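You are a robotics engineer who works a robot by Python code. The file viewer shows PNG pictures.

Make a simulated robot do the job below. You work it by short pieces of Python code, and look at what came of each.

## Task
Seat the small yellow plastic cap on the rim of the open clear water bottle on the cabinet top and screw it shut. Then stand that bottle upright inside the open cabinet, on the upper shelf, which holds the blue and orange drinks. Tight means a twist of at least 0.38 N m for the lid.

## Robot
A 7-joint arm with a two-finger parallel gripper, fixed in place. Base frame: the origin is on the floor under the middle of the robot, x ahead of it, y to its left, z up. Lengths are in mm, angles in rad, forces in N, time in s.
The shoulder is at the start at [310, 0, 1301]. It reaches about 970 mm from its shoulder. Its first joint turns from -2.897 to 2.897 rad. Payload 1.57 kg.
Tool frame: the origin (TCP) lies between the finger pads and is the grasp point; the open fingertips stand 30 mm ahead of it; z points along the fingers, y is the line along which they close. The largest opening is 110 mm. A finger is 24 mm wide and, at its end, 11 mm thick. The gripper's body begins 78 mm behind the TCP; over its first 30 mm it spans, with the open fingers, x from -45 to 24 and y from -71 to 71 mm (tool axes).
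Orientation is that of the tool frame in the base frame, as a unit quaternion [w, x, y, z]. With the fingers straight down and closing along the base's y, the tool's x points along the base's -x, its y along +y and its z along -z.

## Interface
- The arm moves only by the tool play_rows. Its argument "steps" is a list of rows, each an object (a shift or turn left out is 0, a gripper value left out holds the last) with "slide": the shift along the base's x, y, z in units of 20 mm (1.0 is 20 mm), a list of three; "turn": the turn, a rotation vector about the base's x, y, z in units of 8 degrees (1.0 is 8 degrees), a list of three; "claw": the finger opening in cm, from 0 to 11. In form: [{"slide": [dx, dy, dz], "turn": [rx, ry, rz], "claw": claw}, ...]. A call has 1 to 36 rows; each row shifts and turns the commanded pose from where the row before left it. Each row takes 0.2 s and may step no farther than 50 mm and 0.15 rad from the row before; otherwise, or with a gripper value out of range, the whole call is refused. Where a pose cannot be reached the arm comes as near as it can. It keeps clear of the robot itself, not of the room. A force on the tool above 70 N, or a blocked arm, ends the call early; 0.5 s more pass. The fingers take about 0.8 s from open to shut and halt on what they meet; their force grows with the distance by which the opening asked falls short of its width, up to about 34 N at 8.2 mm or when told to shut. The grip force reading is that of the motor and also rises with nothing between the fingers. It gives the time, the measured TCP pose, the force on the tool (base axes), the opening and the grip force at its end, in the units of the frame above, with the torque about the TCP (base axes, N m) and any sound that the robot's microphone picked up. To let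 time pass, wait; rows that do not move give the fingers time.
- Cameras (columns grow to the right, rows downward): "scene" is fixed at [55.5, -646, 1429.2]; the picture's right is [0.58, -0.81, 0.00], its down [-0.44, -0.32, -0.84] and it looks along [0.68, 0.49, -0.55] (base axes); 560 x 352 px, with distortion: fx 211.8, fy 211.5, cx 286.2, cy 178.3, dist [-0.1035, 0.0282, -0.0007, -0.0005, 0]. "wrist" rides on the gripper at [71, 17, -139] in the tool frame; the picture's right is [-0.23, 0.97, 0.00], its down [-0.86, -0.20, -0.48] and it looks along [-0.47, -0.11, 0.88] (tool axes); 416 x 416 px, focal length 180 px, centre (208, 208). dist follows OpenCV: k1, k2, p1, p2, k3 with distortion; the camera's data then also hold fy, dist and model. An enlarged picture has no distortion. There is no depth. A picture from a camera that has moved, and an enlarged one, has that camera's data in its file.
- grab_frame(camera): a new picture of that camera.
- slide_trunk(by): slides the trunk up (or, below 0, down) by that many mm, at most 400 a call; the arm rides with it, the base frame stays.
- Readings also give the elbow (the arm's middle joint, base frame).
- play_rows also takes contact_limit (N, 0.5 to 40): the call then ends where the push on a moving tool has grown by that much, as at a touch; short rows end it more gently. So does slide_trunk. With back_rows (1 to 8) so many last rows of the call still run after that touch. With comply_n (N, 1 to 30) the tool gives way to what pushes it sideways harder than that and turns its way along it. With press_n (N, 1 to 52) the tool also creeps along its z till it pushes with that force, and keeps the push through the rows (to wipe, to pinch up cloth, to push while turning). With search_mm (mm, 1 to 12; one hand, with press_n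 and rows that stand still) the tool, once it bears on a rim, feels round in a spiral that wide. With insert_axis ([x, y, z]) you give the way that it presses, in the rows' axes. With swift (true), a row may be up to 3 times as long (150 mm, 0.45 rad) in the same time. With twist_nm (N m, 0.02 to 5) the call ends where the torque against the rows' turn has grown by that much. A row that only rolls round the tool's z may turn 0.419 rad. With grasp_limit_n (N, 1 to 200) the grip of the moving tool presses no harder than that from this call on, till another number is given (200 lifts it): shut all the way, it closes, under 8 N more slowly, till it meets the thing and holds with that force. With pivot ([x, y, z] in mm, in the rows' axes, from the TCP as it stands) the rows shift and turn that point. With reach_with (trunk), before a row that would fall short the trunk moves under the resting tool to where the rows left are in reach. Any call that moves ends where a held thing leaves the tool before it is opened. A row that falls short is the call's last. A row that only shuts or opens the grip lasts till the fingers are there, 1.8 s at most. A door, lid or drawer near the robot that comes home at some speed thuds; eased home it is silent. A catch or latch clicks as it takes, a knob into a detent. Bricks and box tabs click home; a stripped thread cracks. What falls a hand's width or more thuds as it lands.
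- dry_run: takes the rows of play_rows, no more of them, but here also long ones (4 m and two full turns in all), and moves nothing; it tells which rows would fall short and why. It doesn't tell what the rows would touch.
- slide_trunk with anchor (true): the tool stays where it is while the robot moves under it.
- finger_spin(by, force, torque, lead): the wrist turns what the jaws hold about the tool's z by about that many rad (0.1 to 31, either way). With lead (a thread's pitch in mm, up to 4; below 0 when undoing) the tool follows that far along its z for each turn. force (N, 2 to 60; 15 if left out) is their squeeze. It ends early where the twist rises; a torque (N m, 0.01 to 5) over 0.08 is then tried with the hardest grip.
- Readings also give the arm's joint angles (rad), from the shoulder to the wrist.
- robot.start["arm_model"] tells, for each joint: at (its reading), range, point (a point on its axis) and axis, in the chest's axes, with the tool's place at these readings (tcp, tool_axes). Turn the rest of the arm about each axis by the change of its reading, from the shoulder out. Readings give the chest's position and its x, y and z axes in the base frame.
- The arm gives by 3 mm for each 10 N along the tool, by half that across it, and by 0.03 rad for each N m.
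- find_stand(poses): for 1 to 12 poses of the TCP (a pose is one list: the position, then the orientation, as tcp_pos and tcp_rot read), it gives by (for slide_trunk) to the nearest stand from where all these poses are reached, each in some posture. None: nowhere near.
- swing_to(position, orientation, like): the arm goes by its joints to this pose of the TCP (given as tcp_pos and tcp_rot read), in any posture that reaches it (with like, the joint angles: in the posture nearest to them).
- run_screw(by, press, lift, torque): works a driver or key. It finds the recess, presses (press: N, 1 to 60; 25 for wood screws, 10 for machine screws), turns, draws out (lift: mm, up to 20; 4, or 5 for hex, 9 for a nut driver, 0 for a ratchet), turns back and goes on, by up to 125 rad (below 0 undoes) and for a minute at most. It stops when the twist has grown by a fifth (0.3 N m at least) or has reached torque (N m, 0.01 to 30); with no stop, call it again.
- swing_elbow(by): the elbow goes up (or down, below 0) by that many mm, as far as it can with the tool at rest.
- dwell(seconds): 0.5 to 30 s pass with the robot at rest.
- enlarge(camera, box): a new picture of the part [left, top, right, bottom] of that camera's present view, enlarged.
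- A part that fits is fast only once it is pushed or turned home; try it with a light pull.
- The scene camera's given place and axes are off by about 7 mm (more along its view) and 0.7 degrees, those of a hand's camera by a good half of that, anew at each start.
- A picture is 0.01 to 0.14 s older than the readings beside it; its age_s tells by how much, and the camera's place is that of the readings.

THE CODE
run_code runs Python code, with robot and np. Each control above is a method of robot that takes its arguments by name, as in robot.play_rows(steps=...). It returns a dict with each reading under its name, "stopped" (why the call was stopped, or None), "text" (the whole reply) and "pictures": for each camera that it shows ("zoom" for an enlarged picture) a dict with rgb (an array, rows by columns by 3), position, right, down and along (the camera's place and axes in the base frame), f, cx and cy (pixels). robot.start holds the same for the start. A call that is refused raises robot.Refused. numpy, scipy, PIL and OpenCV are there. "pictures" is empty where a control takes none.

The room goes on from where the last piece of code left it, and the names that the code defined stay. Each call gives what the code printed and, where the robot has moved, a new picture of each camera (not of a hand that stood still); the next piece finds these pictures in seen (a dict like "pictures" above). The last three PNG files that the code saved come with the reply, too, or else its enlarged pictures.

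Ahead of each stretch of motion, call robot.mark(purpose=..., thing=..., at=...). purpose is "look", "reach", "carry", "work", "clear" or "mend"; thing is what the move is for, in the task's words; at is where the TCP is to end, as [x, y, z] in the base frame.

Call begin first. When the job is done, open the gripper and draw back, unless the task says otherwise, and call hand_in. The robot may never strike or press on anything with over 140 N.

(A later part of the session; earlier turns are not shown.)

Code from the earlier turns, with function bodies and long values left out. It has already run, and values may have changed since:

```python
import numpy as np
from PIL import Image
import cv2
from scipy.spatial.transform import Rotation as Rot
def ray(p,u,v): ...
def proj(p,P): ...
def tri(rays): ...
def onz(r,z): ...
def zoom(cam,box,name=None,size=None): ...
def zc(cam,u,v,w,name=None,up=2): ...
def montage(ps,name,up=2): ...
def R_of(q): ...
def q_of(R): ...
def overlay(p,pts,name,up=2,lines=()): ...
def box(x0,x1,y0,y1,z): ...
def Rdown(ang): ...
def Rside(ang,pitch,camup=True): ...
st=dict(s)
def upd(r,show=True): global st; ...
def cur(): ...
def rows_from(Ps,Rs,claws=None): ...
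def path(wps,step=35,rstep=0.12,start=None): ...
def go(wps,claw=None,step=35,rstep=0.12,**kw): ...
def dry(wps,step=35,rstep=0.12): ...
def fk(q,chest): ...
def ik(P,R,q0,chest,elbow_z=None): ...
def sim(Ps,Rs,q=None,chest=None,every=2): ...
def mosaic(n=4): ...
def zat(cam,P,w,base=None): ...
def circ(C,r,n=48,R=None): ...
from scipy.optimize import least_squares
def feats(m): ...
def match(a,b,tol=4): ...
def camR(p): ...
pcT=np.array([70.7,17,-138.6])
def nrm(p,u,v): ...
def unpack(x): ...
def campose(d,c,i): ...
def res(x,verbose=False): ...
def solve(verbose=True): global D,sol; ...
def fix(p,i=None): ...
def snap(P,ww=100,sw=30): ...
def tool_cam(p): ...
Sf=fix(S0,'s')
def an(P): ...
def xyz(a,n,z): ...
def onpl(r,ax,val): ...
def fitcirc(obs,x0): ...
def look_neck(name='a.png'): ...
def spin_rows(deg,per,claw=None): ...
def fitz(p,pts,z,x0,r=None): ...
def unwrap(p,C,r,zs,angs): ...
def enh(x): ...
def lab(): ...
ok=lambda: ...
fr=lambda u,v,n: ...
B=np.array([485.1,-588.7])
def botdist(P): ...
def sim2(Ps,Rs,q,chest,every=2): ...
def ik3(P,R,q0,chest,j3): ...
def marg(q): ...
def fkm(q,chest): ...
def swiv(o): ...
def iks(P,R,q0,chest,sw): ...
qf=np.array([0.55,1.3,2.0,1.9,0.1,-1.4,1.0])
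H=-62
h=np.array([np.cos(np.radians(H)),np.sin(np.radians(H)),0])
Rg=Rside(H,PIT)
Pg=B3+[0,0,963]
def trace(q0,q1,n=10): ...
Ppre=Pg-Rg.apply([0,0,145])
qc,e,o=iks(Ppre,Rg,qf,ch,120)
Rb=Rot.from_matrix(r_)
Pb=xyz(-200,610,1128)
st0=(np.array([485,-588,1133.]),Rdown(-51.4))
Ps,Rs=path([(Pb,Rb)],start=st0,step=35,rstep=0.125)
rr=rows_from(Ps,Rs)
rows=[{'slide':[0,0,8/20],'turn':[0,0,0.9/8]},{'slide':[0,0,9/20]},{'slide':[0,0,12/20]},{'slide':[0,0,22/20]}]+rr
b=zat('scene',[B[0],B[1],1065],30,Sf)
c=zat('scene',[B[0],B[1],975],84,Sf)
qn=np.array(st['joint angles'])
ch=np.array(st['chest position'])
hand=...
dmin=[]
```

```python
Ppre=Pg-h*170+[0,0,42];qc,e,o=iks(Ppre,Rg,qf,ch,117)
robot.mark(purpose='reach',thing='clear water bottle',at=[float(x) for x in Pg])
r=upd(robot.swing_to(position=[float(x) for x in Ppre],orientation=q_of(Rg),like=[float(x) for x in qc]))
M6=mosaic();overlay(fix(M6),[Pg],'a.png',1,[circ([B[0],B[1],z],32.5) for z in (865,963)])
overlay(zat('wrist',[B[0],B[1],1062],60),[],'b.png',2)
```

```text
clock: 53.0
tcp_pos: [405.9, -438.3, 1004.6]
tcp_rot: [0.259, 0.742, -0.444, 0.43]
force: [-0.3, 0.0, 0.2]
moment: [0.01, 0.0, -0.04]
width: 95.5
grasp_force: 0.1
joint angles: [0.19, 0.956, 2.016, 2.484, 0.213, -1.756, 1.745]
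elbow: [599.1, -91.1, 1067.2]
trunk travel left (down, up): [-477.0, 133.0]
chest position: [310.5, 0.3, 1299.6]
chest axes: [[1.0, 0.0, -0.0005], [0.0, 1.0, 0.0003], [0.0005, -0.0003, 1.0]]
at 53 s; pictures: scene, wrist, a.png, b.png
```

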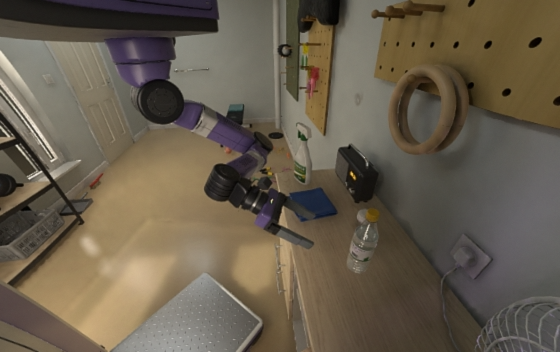

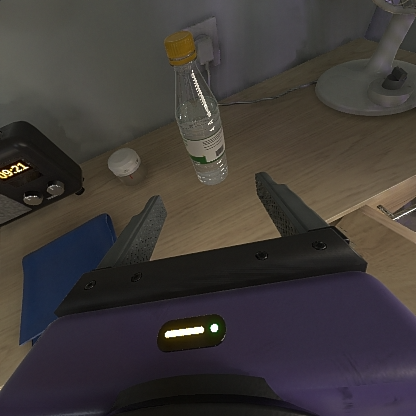

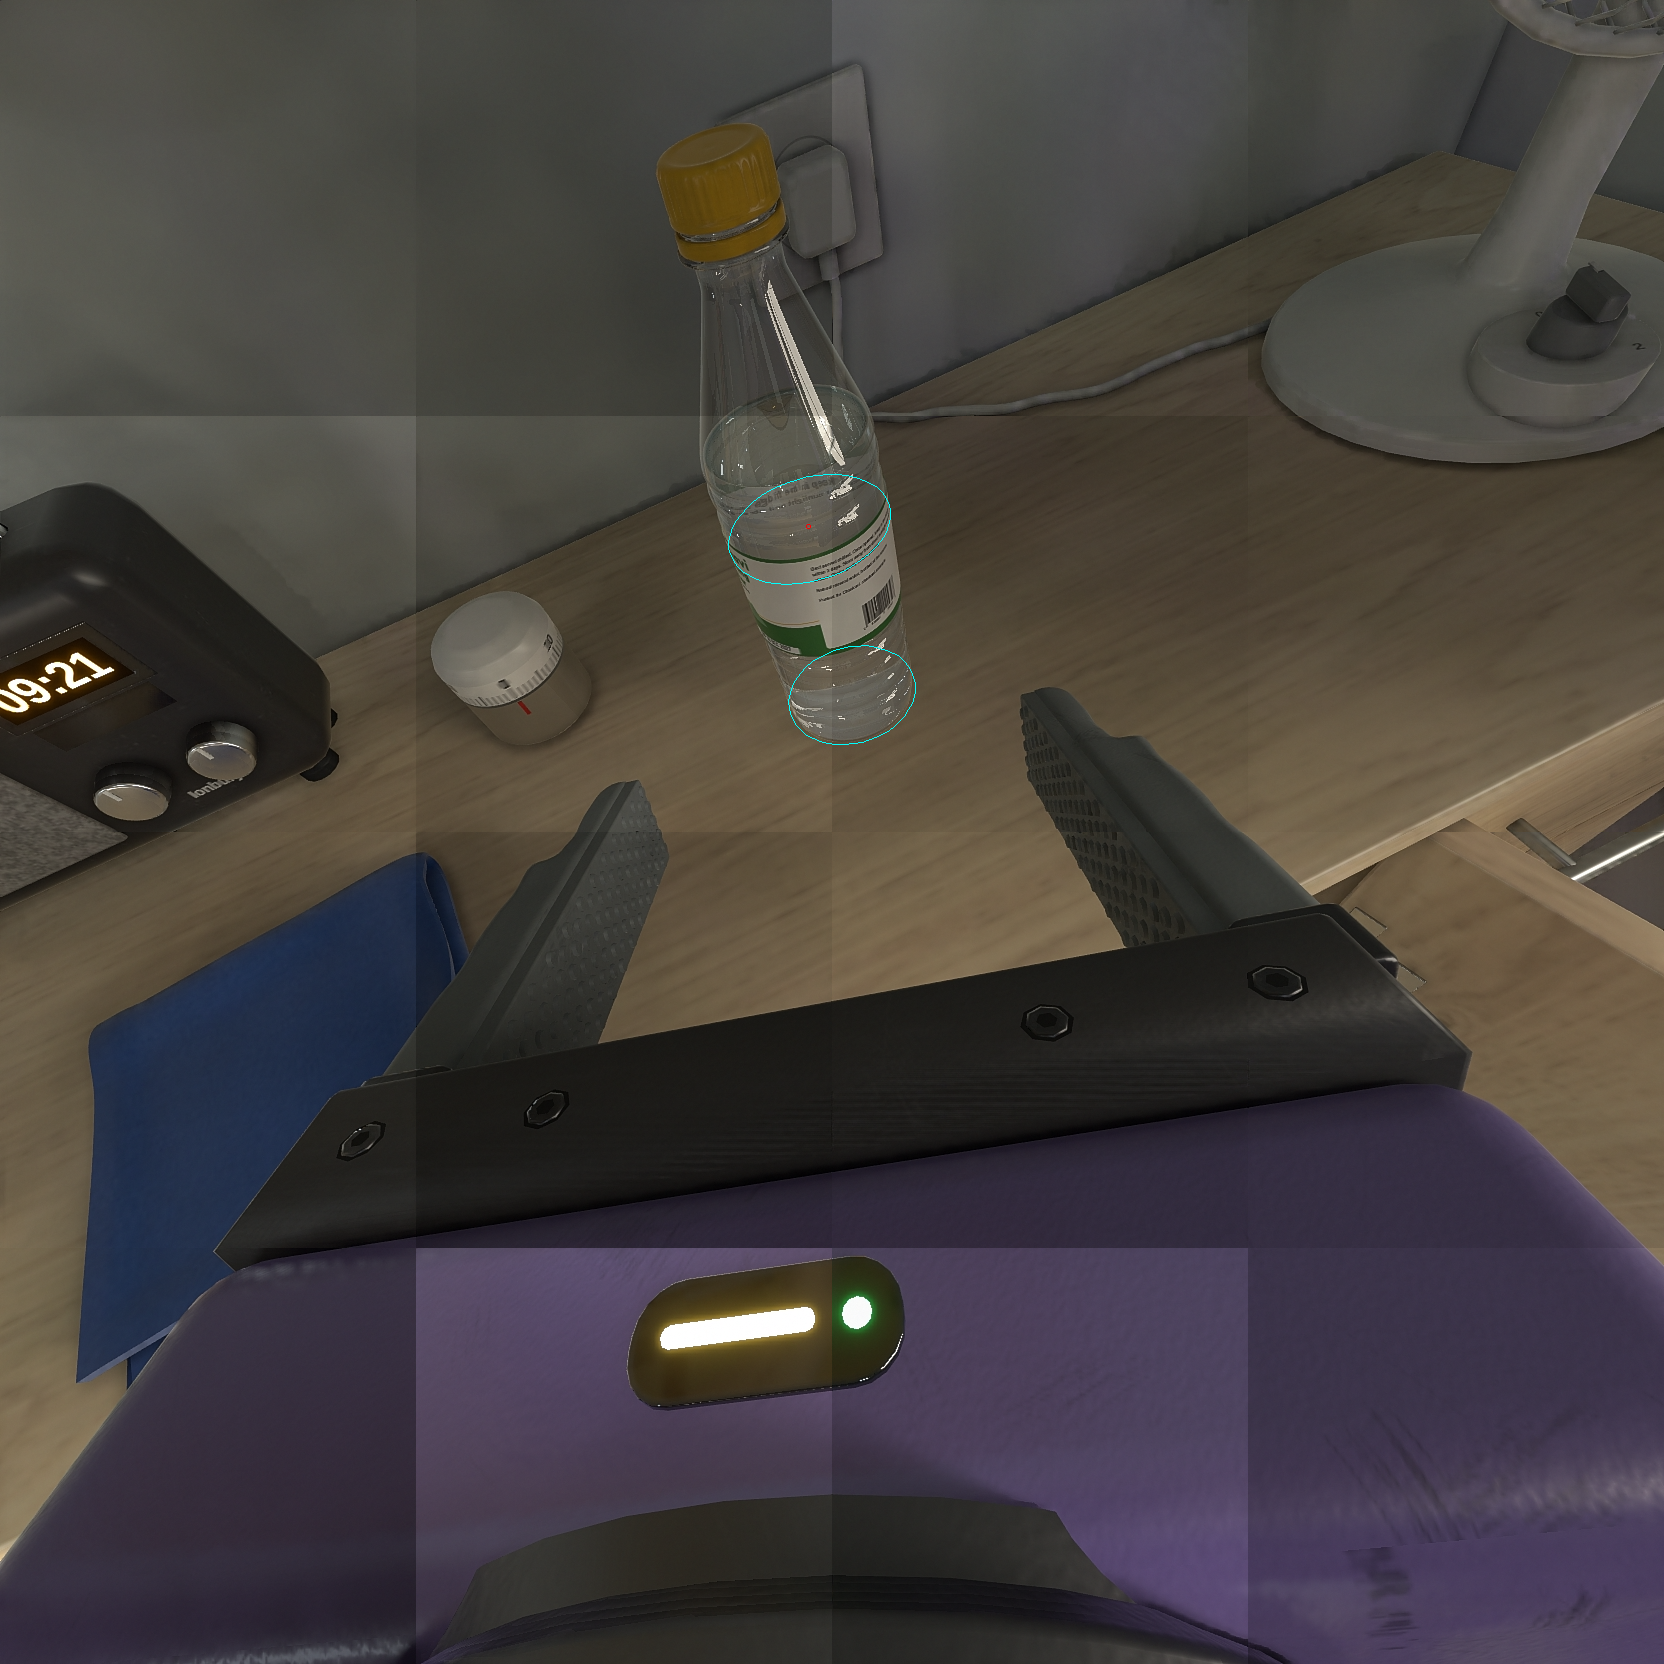

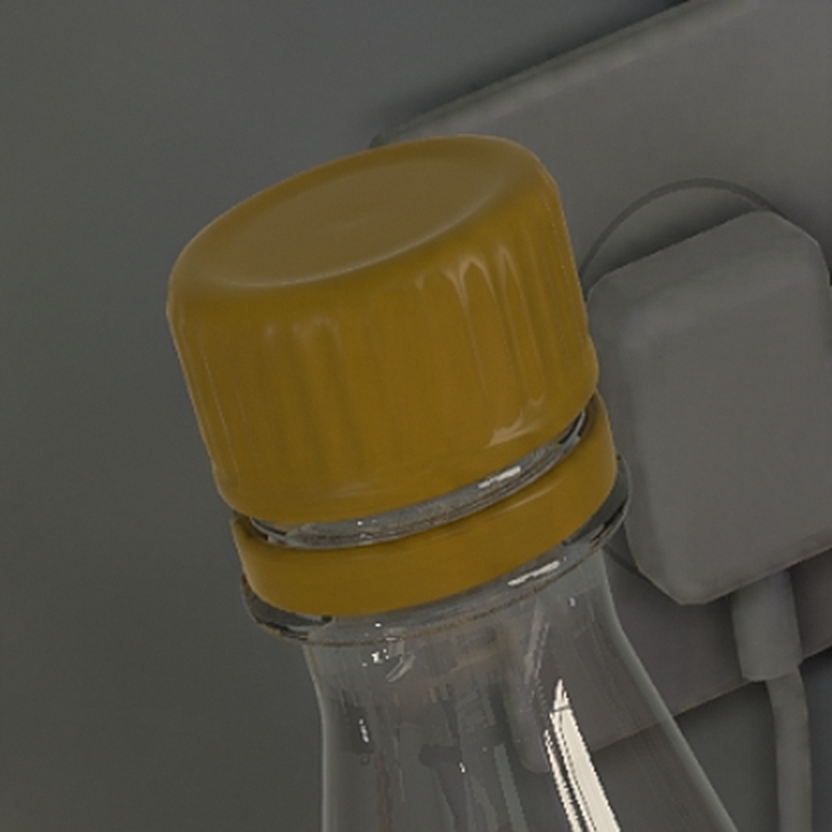

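```python
wps=[(Pg-h*70+[0,0,12],Rg),(Pg,Rg)]
d=dry(wps,step=26)
r=go(wps,step=26)
overlay(tool_cam(zat('wrist',Pg,200)),[],'a.png',2,[Rg.inv().apply(circ([0,0,z-963],32.5)) for z in (865,963)])
```

```text
7 rows
every row is in reach
clock: 54.9
tcp_pos: [486.4, -589.0, 962.3]
tcp_rot: [0.257, 0.744, -0.448, 0.425]
force: [0.7, -0.4, -0.4]
moment: [0.0, -0.01, -0.03]
width: 95.5
grasp_force: 0.1
joint angles: [0.326, 1.023, 1.787, 1.969, 0.024, -1.321, 1.759]
elbow: [602.3, -139.4, 1093.1]
joints allow a turn about the tool's z of: [2.269, -5.76]
trunk travel left (down, up): [-477.0, 133.0]
chest position: [310.5, 0.1, 1299.6]
chest axes: [[1.0, 0.0, -0.0005], [0.0, 1.0, 0.0005], [0.0005, -0.0005, 1.0]]
at 55 s; pictures: scene, wrist, a.png
```

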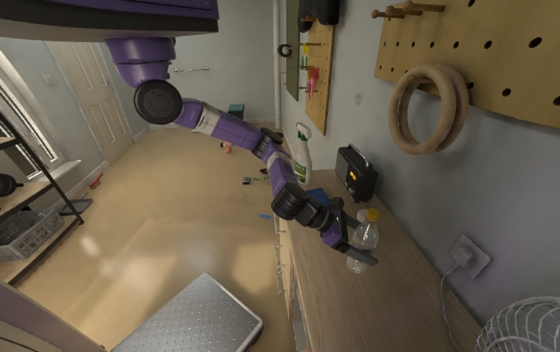

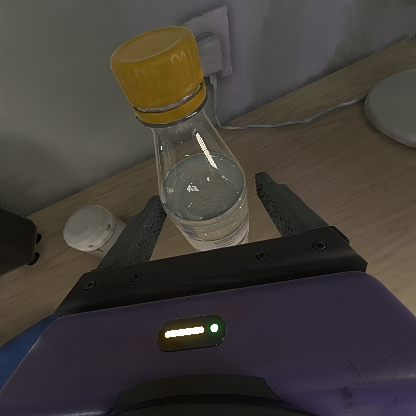

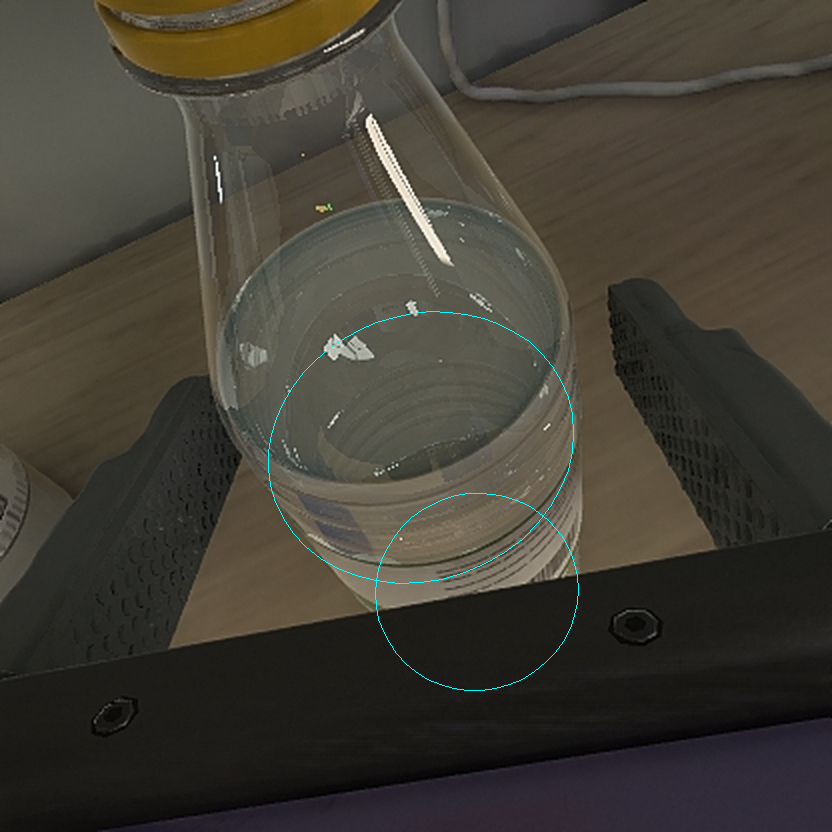

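```python
r=upd(robot.play_rows(steps=[{'claw':0}],grasp_limit_n=25))
Tg,Rgm=cur();G0=robot.grab_frame(camera='wrist')['pictures']['wrist']
def Rh(hd): return Rot.from_euler('z',hd-H,degrees=True)*Rgm
wps=[(xyz(-74,752,985),Rh(-62)),(xyz(-88,670,1000),Rh(-64)),(xyz(-108,560,998),Rh(-67)),(xyz(-118,515,965),Rh(-68)),(xyz(-120,510,900),Rh(-68)),(xyz(-120,510,840),Rh(-65)),(xyz(-120,510,780),Rh(-62))]
dry(wps,step=32)
Ps,Rs=path(wps,step=32)
q=sim2(Ps,Rs,np.array(st['joint angles']),ch,1)
```

```text
clock: 56.6
tcp_pos: [485.6, -588.5, 961.6]
tcp_rot: [0.257, 0.743, -0.449, 0.425]
force: [0.0, 0.0, -0.3]
mean force: [-0.34, -0.02, 0.23]
moment: [-0.06, 0.05, 0.0]
width: 59.7
grasp_force: 17.8
joint angles: [0.326, 1.023, 1.787, 1.967, 0.026, -1.319, 1.759]
elbow: [602.4, -138.3, 1096.0]
joints allow a turn about the tool's z of: [2.269, -5.76]
trunk travel left (down, up): [-477.0, 133.0]
chest position: [310.5, -0.1, 1299.6]
chest axes: [[1.0, 0.0, -0.0005], [0.0, 1.0, 0.0006], [0.0005, -0.0006, 1.0]]
16 rows
every row is in reach
0 [-73. 760. 962.] [ 0.33  1.02  1.79  1.97  0.02 -1.32  1.76] 0.0 elbow [ 328.  524. 1095.] wrist [ -10.  560. 1085.]
1 [-73. 756. 977.] [ 0.33  1.04  1.77  2.   -0.   -1.35  1.77] 0.0 elbow [ 328.  528. 1101.] wrist [ -11.  556. 1100.]
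2 [-76. 738. 997.] [ 0.34  1.05  1.75  2.07 -0.02 -1.42  1.78] 0.0 elbow [ 327.  530. 1105.] wrist [ -13.  538. 1120.]
3 [ -82.  707. 1001.] [ 0.35  1.03  1.77  2.15  0.01 -1.5   1.77] 0.0 elbow [ 323.  528. 1099.] wrist [ -16.  508. 1124.]
4 [ -88.  671. 1000.] [ 0.36  1.01  1.81  2.22  0.05 -1.57  1.75] 0.0 elbow [ 317.  524. 1090.] wrist [ -19.  474. 1123.]
5 [ -93.  638. 1001.] [ 0.39  0.99  1.84  2.28  0.08 -1.65  1.74] 0.0 elbow [ 307.  522. 1082.] wrist [ -21.  442. 1124.]
6 [ -99.  608. 1003.] [ 0.42  0.97  1.87  2.33  0.12 -1.72  1.74] 0.0 elbow [ 296.  519. 1075.] wrist [ -23.  413. 1127.]
7 [-104.  579. 1002.] [ 0.46  0.94  1.9   2.37  0.16 -1.79  1.73] 0.0 elbow [ 283.  516. 1067.] wrist [ -26.  385. 1126.]
8 [-110.  550.  994.] [ 0.5   0.91  1.94  2.39  0.21 -1.84  1.71] 0.0 elbow [ 268.  510. 1056.] wrist [ -30.  357. 1117.]
9 [-116.  524.  977.] [ 0.53  0.87  2.    2.38  0.28 -1.87  1.68] 0.0 elbow [ 256.  501. 1044.] wrist [ -34.  331. 1100.]
10 [-119.  510.  951.] [ 0.54  0.85  2.07  2.33  0.33 -1.85  1.64] 0.0 elbow [ 254.  493. 1035.] wrist [ -36.  318. 1074.]
11 [-120.  509.  920.] [ 0.52  0.84  2.14  2.27  0.37 -1.79  1.59] 0.0 elbow [ 258.  488. 1030.] wrist [ -36.  317. 1043.]
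12 [-120.  510.  888.] [ 0.51  0.82  2.19  2.19  0.4  -1.74  1.53] 0.0 elbow [ 260.  481. 1023.] wrist [ -38.  318. 1011.]
13 [-120.  510.  857.] [ 0.52  0.78  2.22  2.1   0.43 -1.71  1.48] 0.0 elbow [ 257.  471. 1014.] wrist [-44. 315. 980.]
14 [-120.  510.  826.] [ 0.52  0.74  2.24  2.01  0.46 -1.68  1.43] 0.0 elbow [ 253.  459. 1004.] wrist [-50. 313. 950.]
15 [-120.  510.  796.] [ 0.53  0.7   2.25  1.91  0.49 -1.65  1.37] 0.0 elbow [247. 448. 995.] wrist [-55. 311. 919.]
16 [-120.  510.  780.] [ 0.54  0.68  2.25  1.86  0.5  -1.63  1.35] 0.0 elbow [244. 442. 990.] wrist [-58. 310. 903.]
at 57 s; pictures: scene, wrist
```

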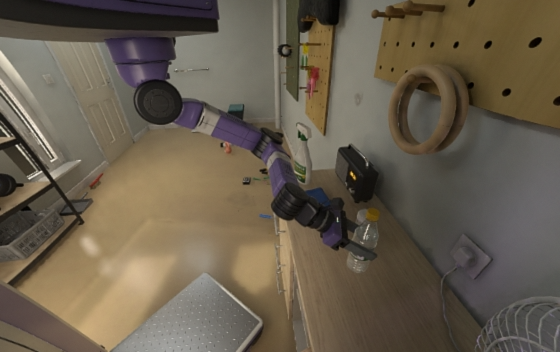

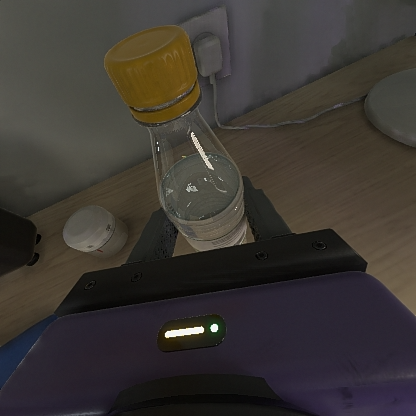

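```python
c=zat('scene',[B[0],B[1],975],70,Sf)
overlay(fix(c,'s'),[],'a.png',3,[circ([B[0],B[1],865],32.5),circ([B[0],B[1],1054.9],16.4)])
a=zat('wrist',Pg,150)
overlay(tool_cam(a),[],'b.png',2,[Rg.inv().apply(circ([0,0,z-963],32.5)) for z in (963,)])
```

```text
at 57 s; pictures: a.png, b.png
```

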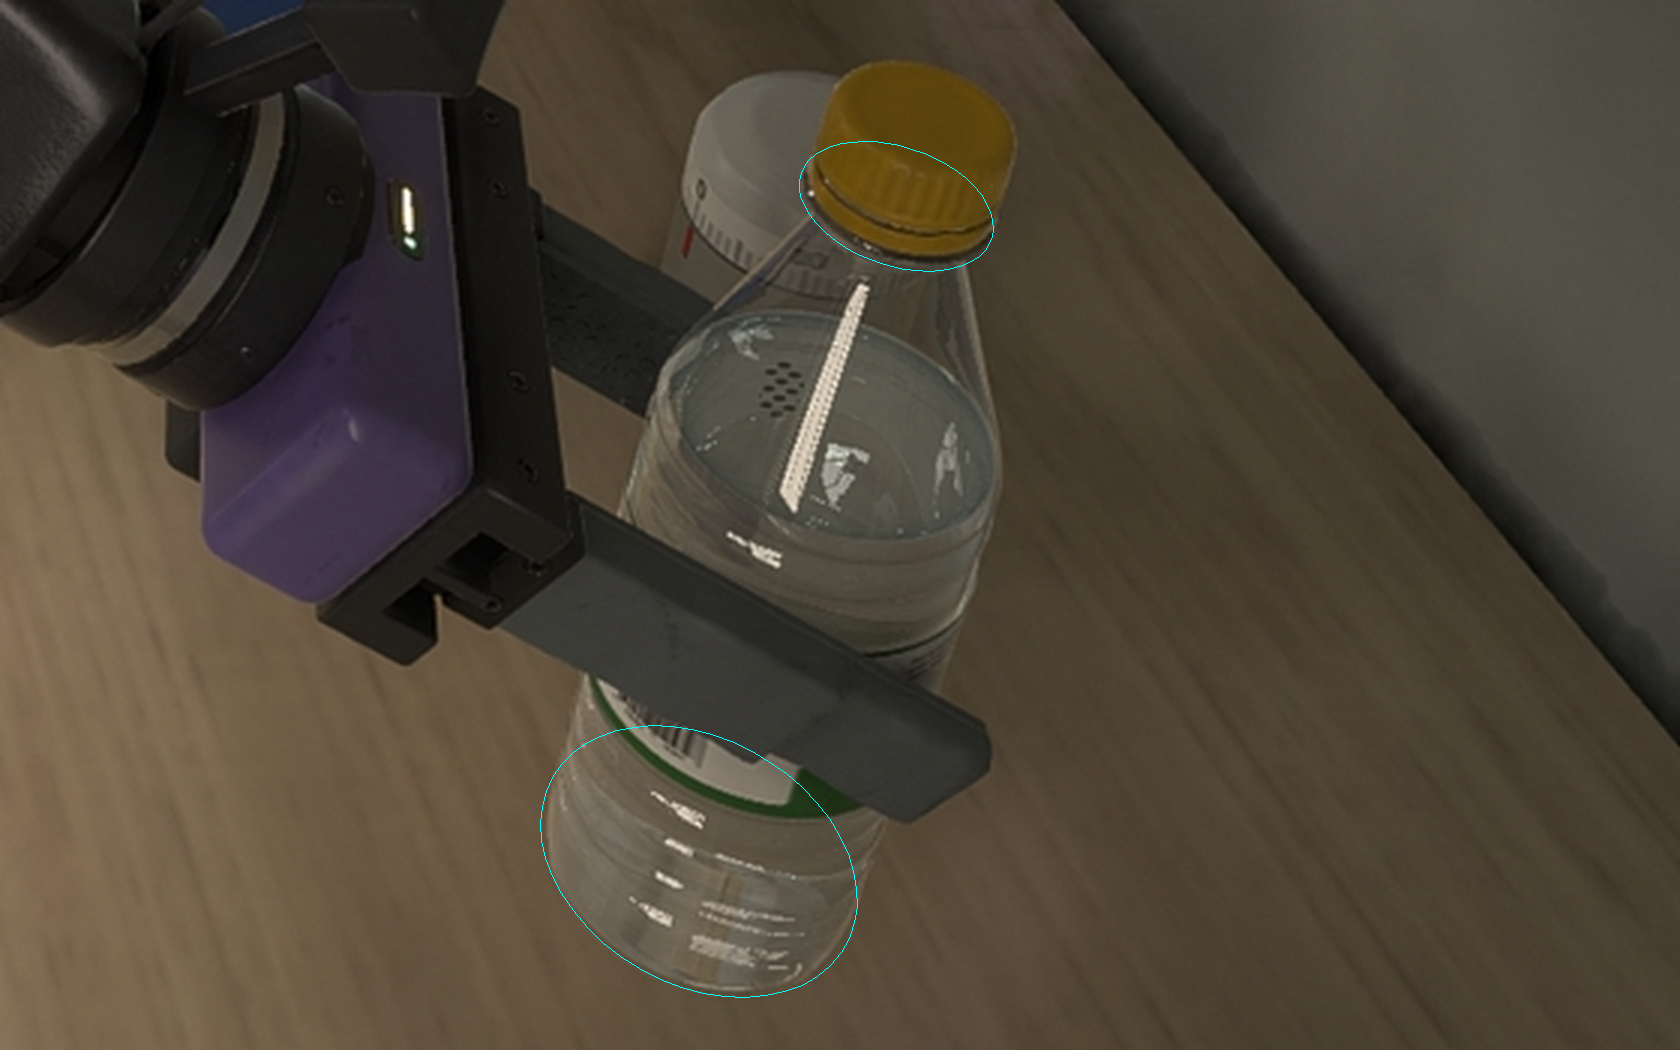

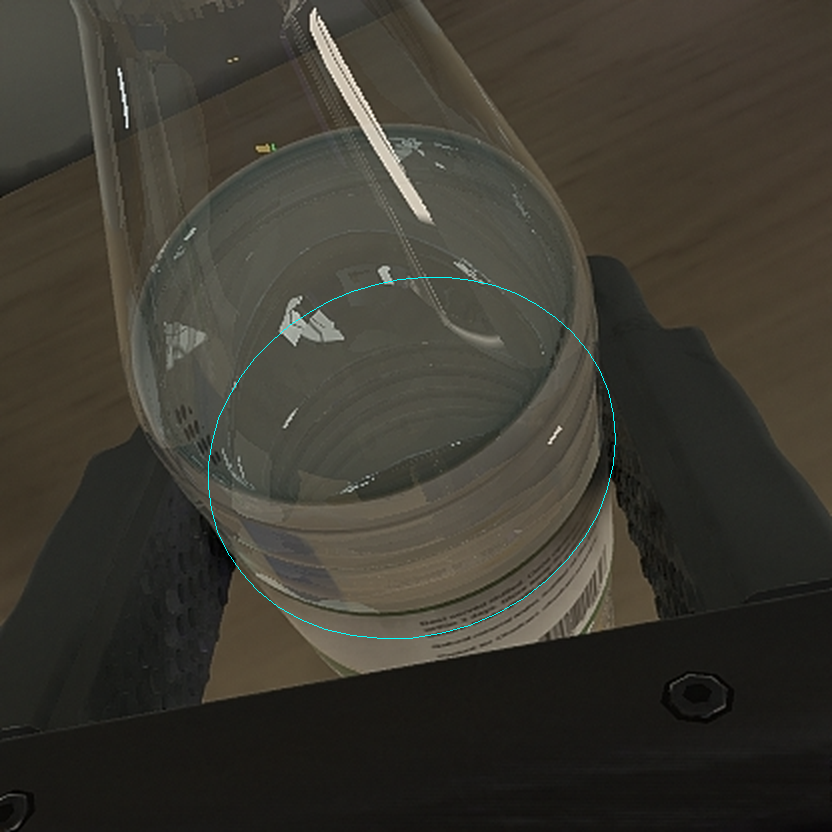

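```python
robot.mark(purpose='carry',thing='clear water bottle',at=[float(x) for x in xyz(-80,680,580)])
r=go([wps[0],wps[1]],step=28,grasp_limit_n=19)
def capxy(p):
    hsv=cv2.cvtColor(p['rgb'],cv2.COLOR_RGB2HSV);m=(hsv[...,1]>200)&(hsv[...,0]>12)&(hsv[...,0]<30);m[160:]=0;m[:,:70]=0;m[:,240:]=0
    v,u=np.nonzero(m);return np.array([u.mean(),v.mean()])
g=robot.grab_frame(camera='wrist')['pictures']['wrist'];print(capxy(G0),capxy(g))
if np.linalg.norm(capxy(G0)-capxy(g))<10 and st['force'][2]<-2 and not st['stopped']:
    r=go(wps[2:-1]+[(xyz(-120,510,770),Rh(-62))],step=32)
    M7=mosaic();Image.fromarray(M7['rgb']).save('a.png');print(an(st['elbow']))
```

```text
clock: 58.4
tcp_pos: [411.9, -536.2, 1003.3]
tcp_rot: [0.26, 0.731, -0.46, 0.432]
force: [3.4, -0.1, 2.4]
moment: [-0.03, -0.51, 0.07]
width: 61.8
grasp_force: 18.0
joint angles: [0.377, 1.012, 1.82, 2.218, 0.075, -1.6, 1.751]
elbow: [592.8, -152.8, 1092.1]
joints allow a turn about the tool's z of: [2.443, -5.76]
trunk travel left (down, up): [-477.0, 133.0]
chest position: [310.6, 0.2, 1299.7]
chest axes: [[1.0, 0.0, -0.0005], [0.0, 1.0, 0.0004], [0.0005, -0.0004, 1.0]]
code44:6: RuntimeWarning: Mean of empty slice.
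  v,u=np.nonzero(m);return np.array([u.mean(),v.mean()])
numpy/_core/_methods.py:144: RuntimeWarning: invalid value encountered in scalar divide
  ret = ret.dtype.type(ret / rcount)
[158.24  81.71] [nan nan]
at 58 s; pictures: scene, wrist
```

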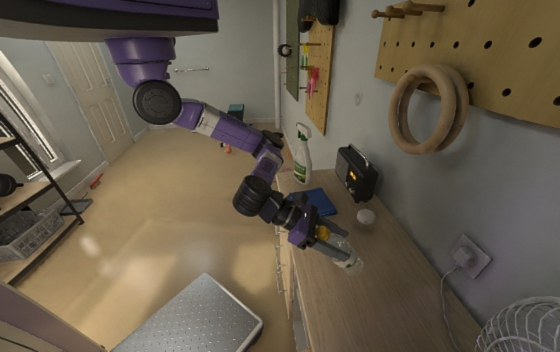

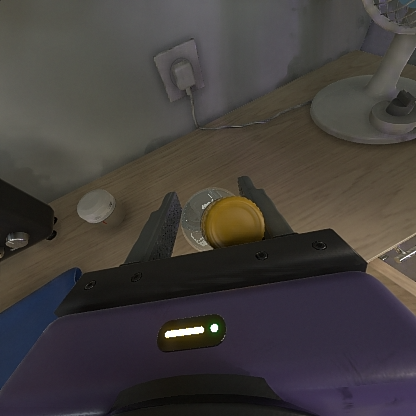

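```python
T,R=cur()
c=zat('scene',T+[10,-10,-20],80,Sf);Sm=fix(c,'s')
overlay(Sm,[],'a.png',3,[circ([B[0],B[1],865],32.5)])
Mm=mosaic();overlay(fix(Mm),[],'b.png',1,[circ([B[0],B[1],865],32.5)])
```

```text
at 58 s; pictures: a.png, b.png
```

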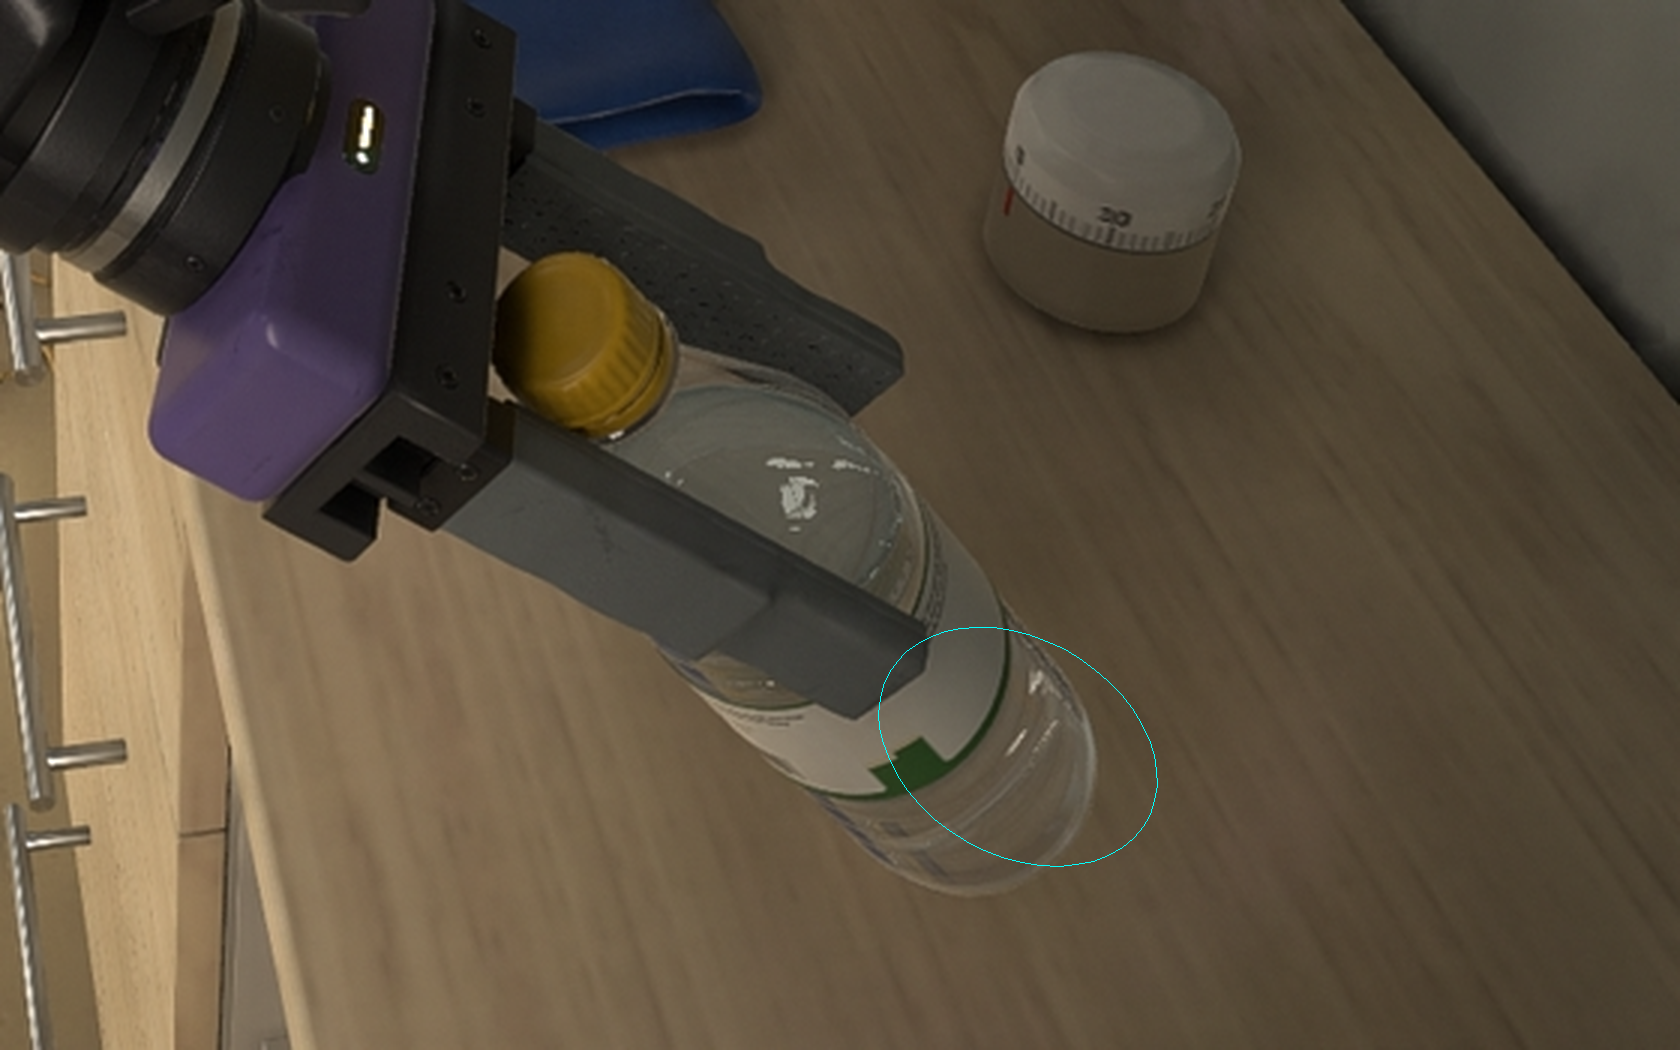

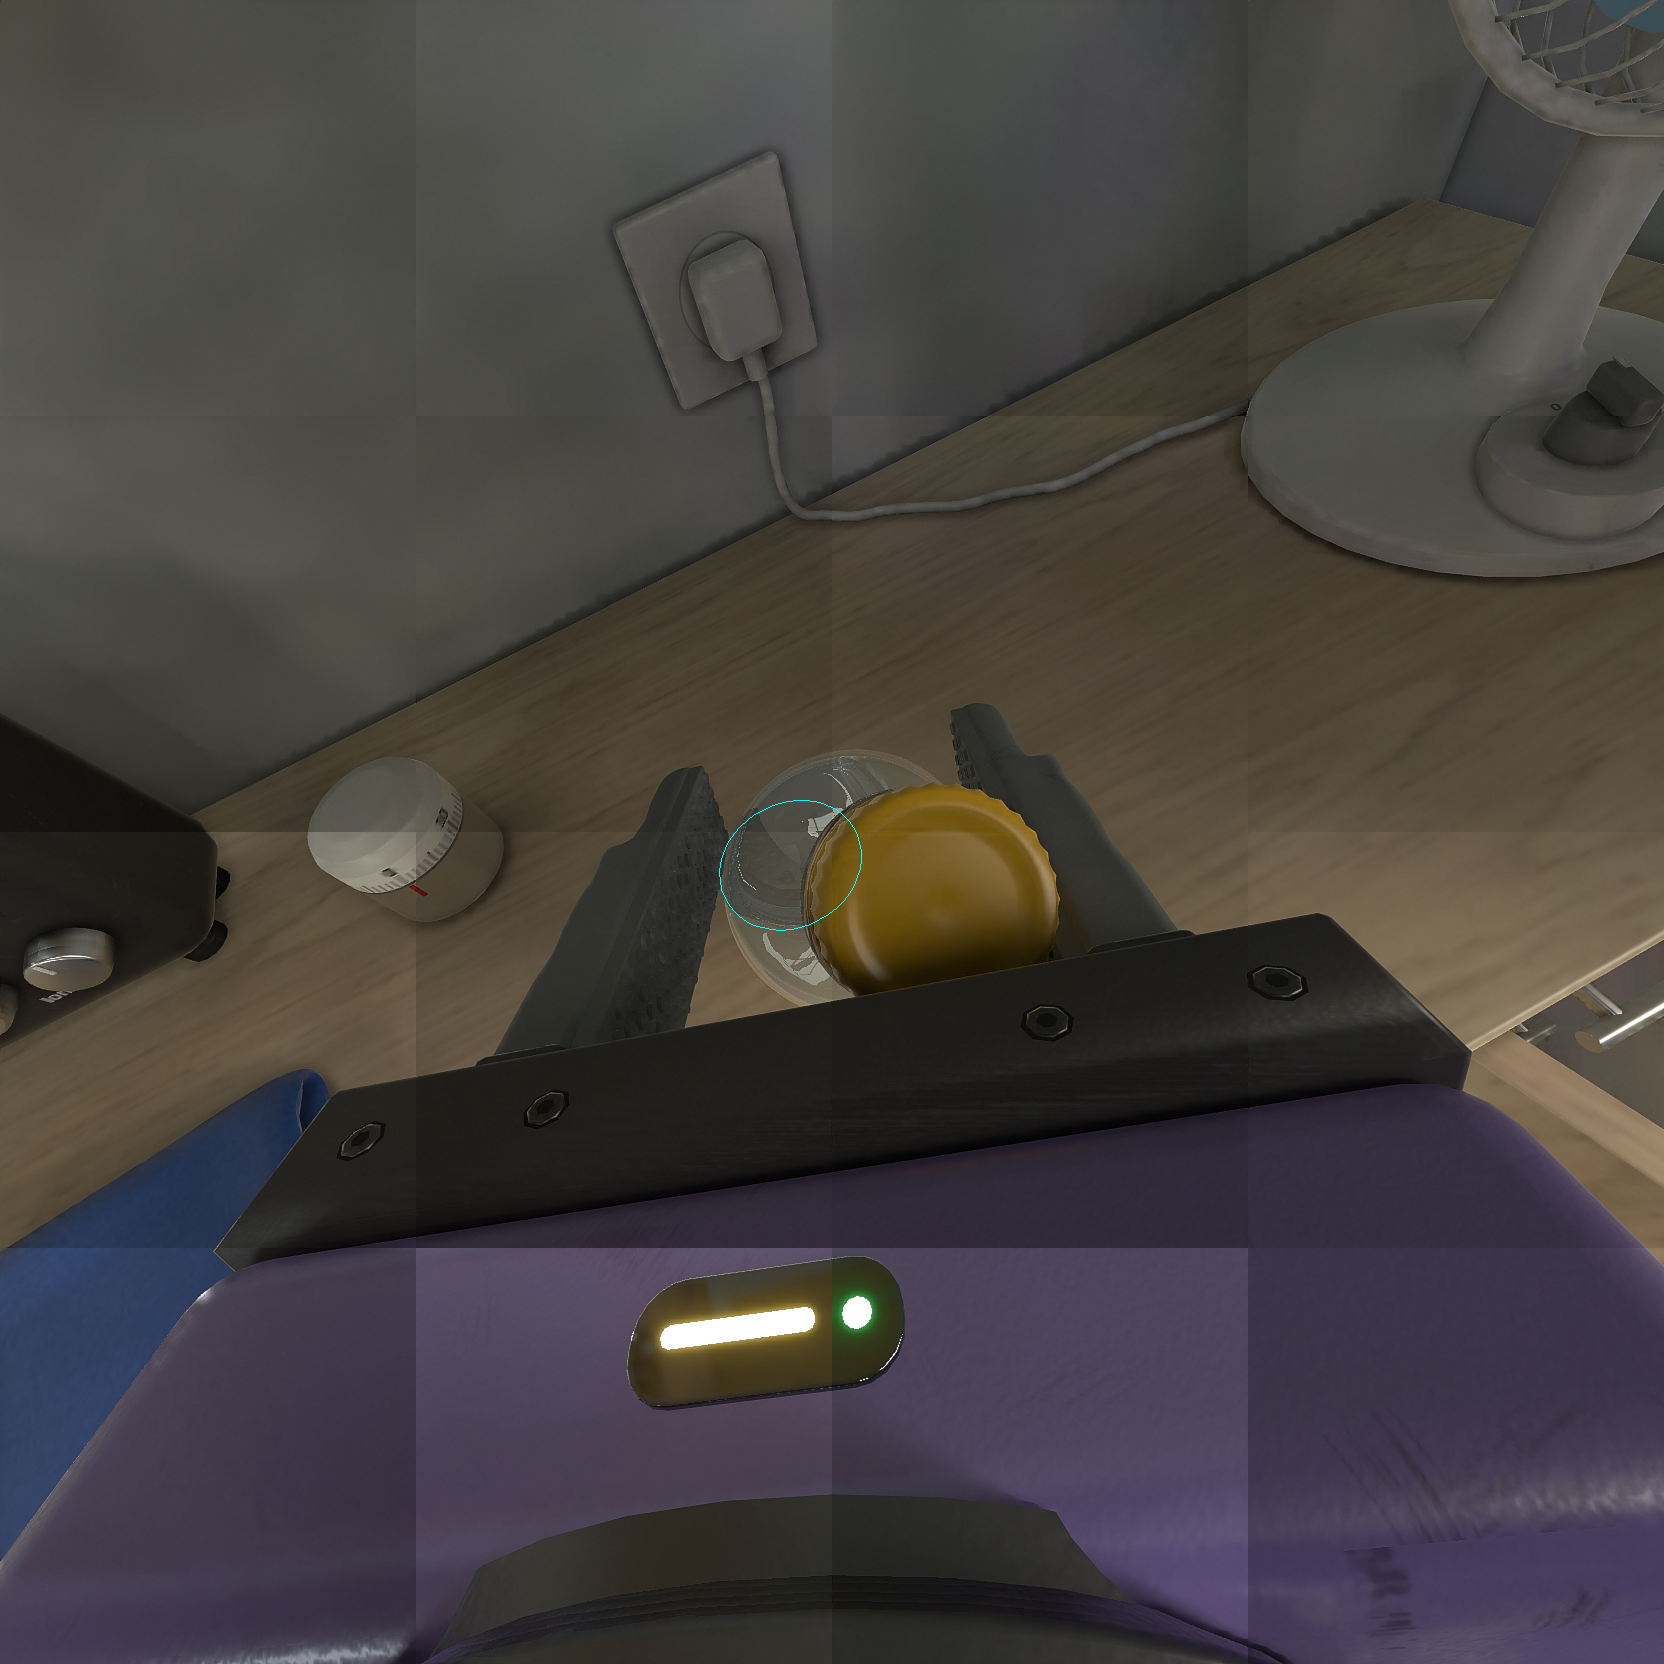

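```python
Wm=fix(Mm)
ctop,e=tri([ray(Wm,938,899),ray(Sm,562/3,318/3)]);print(ctop,e)
obs=[(Sm,59,32.3,np.array([(835,793),(870,797),(910,788),(950,764),(985,725),(1003,680),(1006,640)])/3),
(Sm,110.5,32.3,np.array([(715,697),(760,708),(800,705),(918,610),(928,560)])/3),
(Wm,132,32.5,np.array([(724,880),(745,810),(790,765),(850,749),(900,757),(935,778),(735,940),(770,985)]))]
def axv(x): v=np.array([x[3],x[4],1.]);return v/np.linalg.norm(v)
def f(x):
    u=axv(x);r=[]
    for p,hh,rad,pts in obs:
        C=x[:3]+u*hh
        for uv in pts: r.append(np.linalg.norm(onpl(ray(p,*uv),u,C@u)-C)-rad)
    C=x[:3]+u*216.5
    for o,dv in (ray(Wm,938,899),ray(Sm,562/3,318/3)): r+=list(2*np.cross(C-o,dv))
    return np.array(r)
so=least_squares(f,[470,-580,877,-0.4,0.4]);x=so.x;u=axv(x);print(x[:3],u,'tilt',np.degrees(np.arccos(u[2])),'lean heading',np.degrees(np.arctan2(u[1],u[0])),so.fun)
Cb=x[:3].copy()
T=(cur()[0]+Mm['position']-R.apply(pcT))/2
for hh in (0,100,120,130,140,150,196,216): print(hh,R.inv().apply(Cb+u*hh-T))
print('F tool',R.inv().apply(st['force']),'M tool',R.inv().apply(st['moment']))
Rb_=Rot.align_vectors([u],[[0,0,1]])[0]
L=[circ(Cb+u*hh,rad,R=Rb_) for hh,rad in ((0,28),(7,32.5),(59,32.3),(132,32.5),(196,16.4),(215,15))]
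overlay(Sm,[],'a.png',3,L);overlay(Wm,[],'b.png',1,L)
for rad,hh in ((28,0),(32.5,0),(32.5,7)): print(rad,hh,circ(Cb+u*hh,rad,R=Rb_)[:,2].min())
```

```text
[ 376.44 -504.69 1052.49] [0.5644814883113073, 0.564481488311256]
[ 467.47 -579.14  872.38] [-0.42  0.34  0.84] tilt 33.07366380945225 lean heading 141.07169690610655 [-0.78 -0.59 -0.82 -1.14 -0.95 -0.8  -0.63  0.5   0.52  0.47  0.93  0.39
 -1.14 -0.33  0.67  0.76  0.8   0.37 -1.28 -1.76  0.64 -1.89  0.96 -0.05
  1.26  0.43]
0 [-82.9  -27.65 119.03]
100 [-33.95  -6.17  34.52]
120 [-24.16  -1.87  17.62]
130 [-19.27   0.27   9.17]
140 [-14.37   2.42   0.71]
150 [-9.48  4.57 -7.74]
196 [ 13.04  14.45 -46.61]
216 [ 22.83  18.75 -63.51]
F tool [ 2.83 -3.05  0.23] M tool [0.28 0.25 0.35]
28 0 857.1040102349543
32.5 0 854.6490474375546
32.5 7 860.514834957097
at 58 s; pictures: a.png, b.png
```

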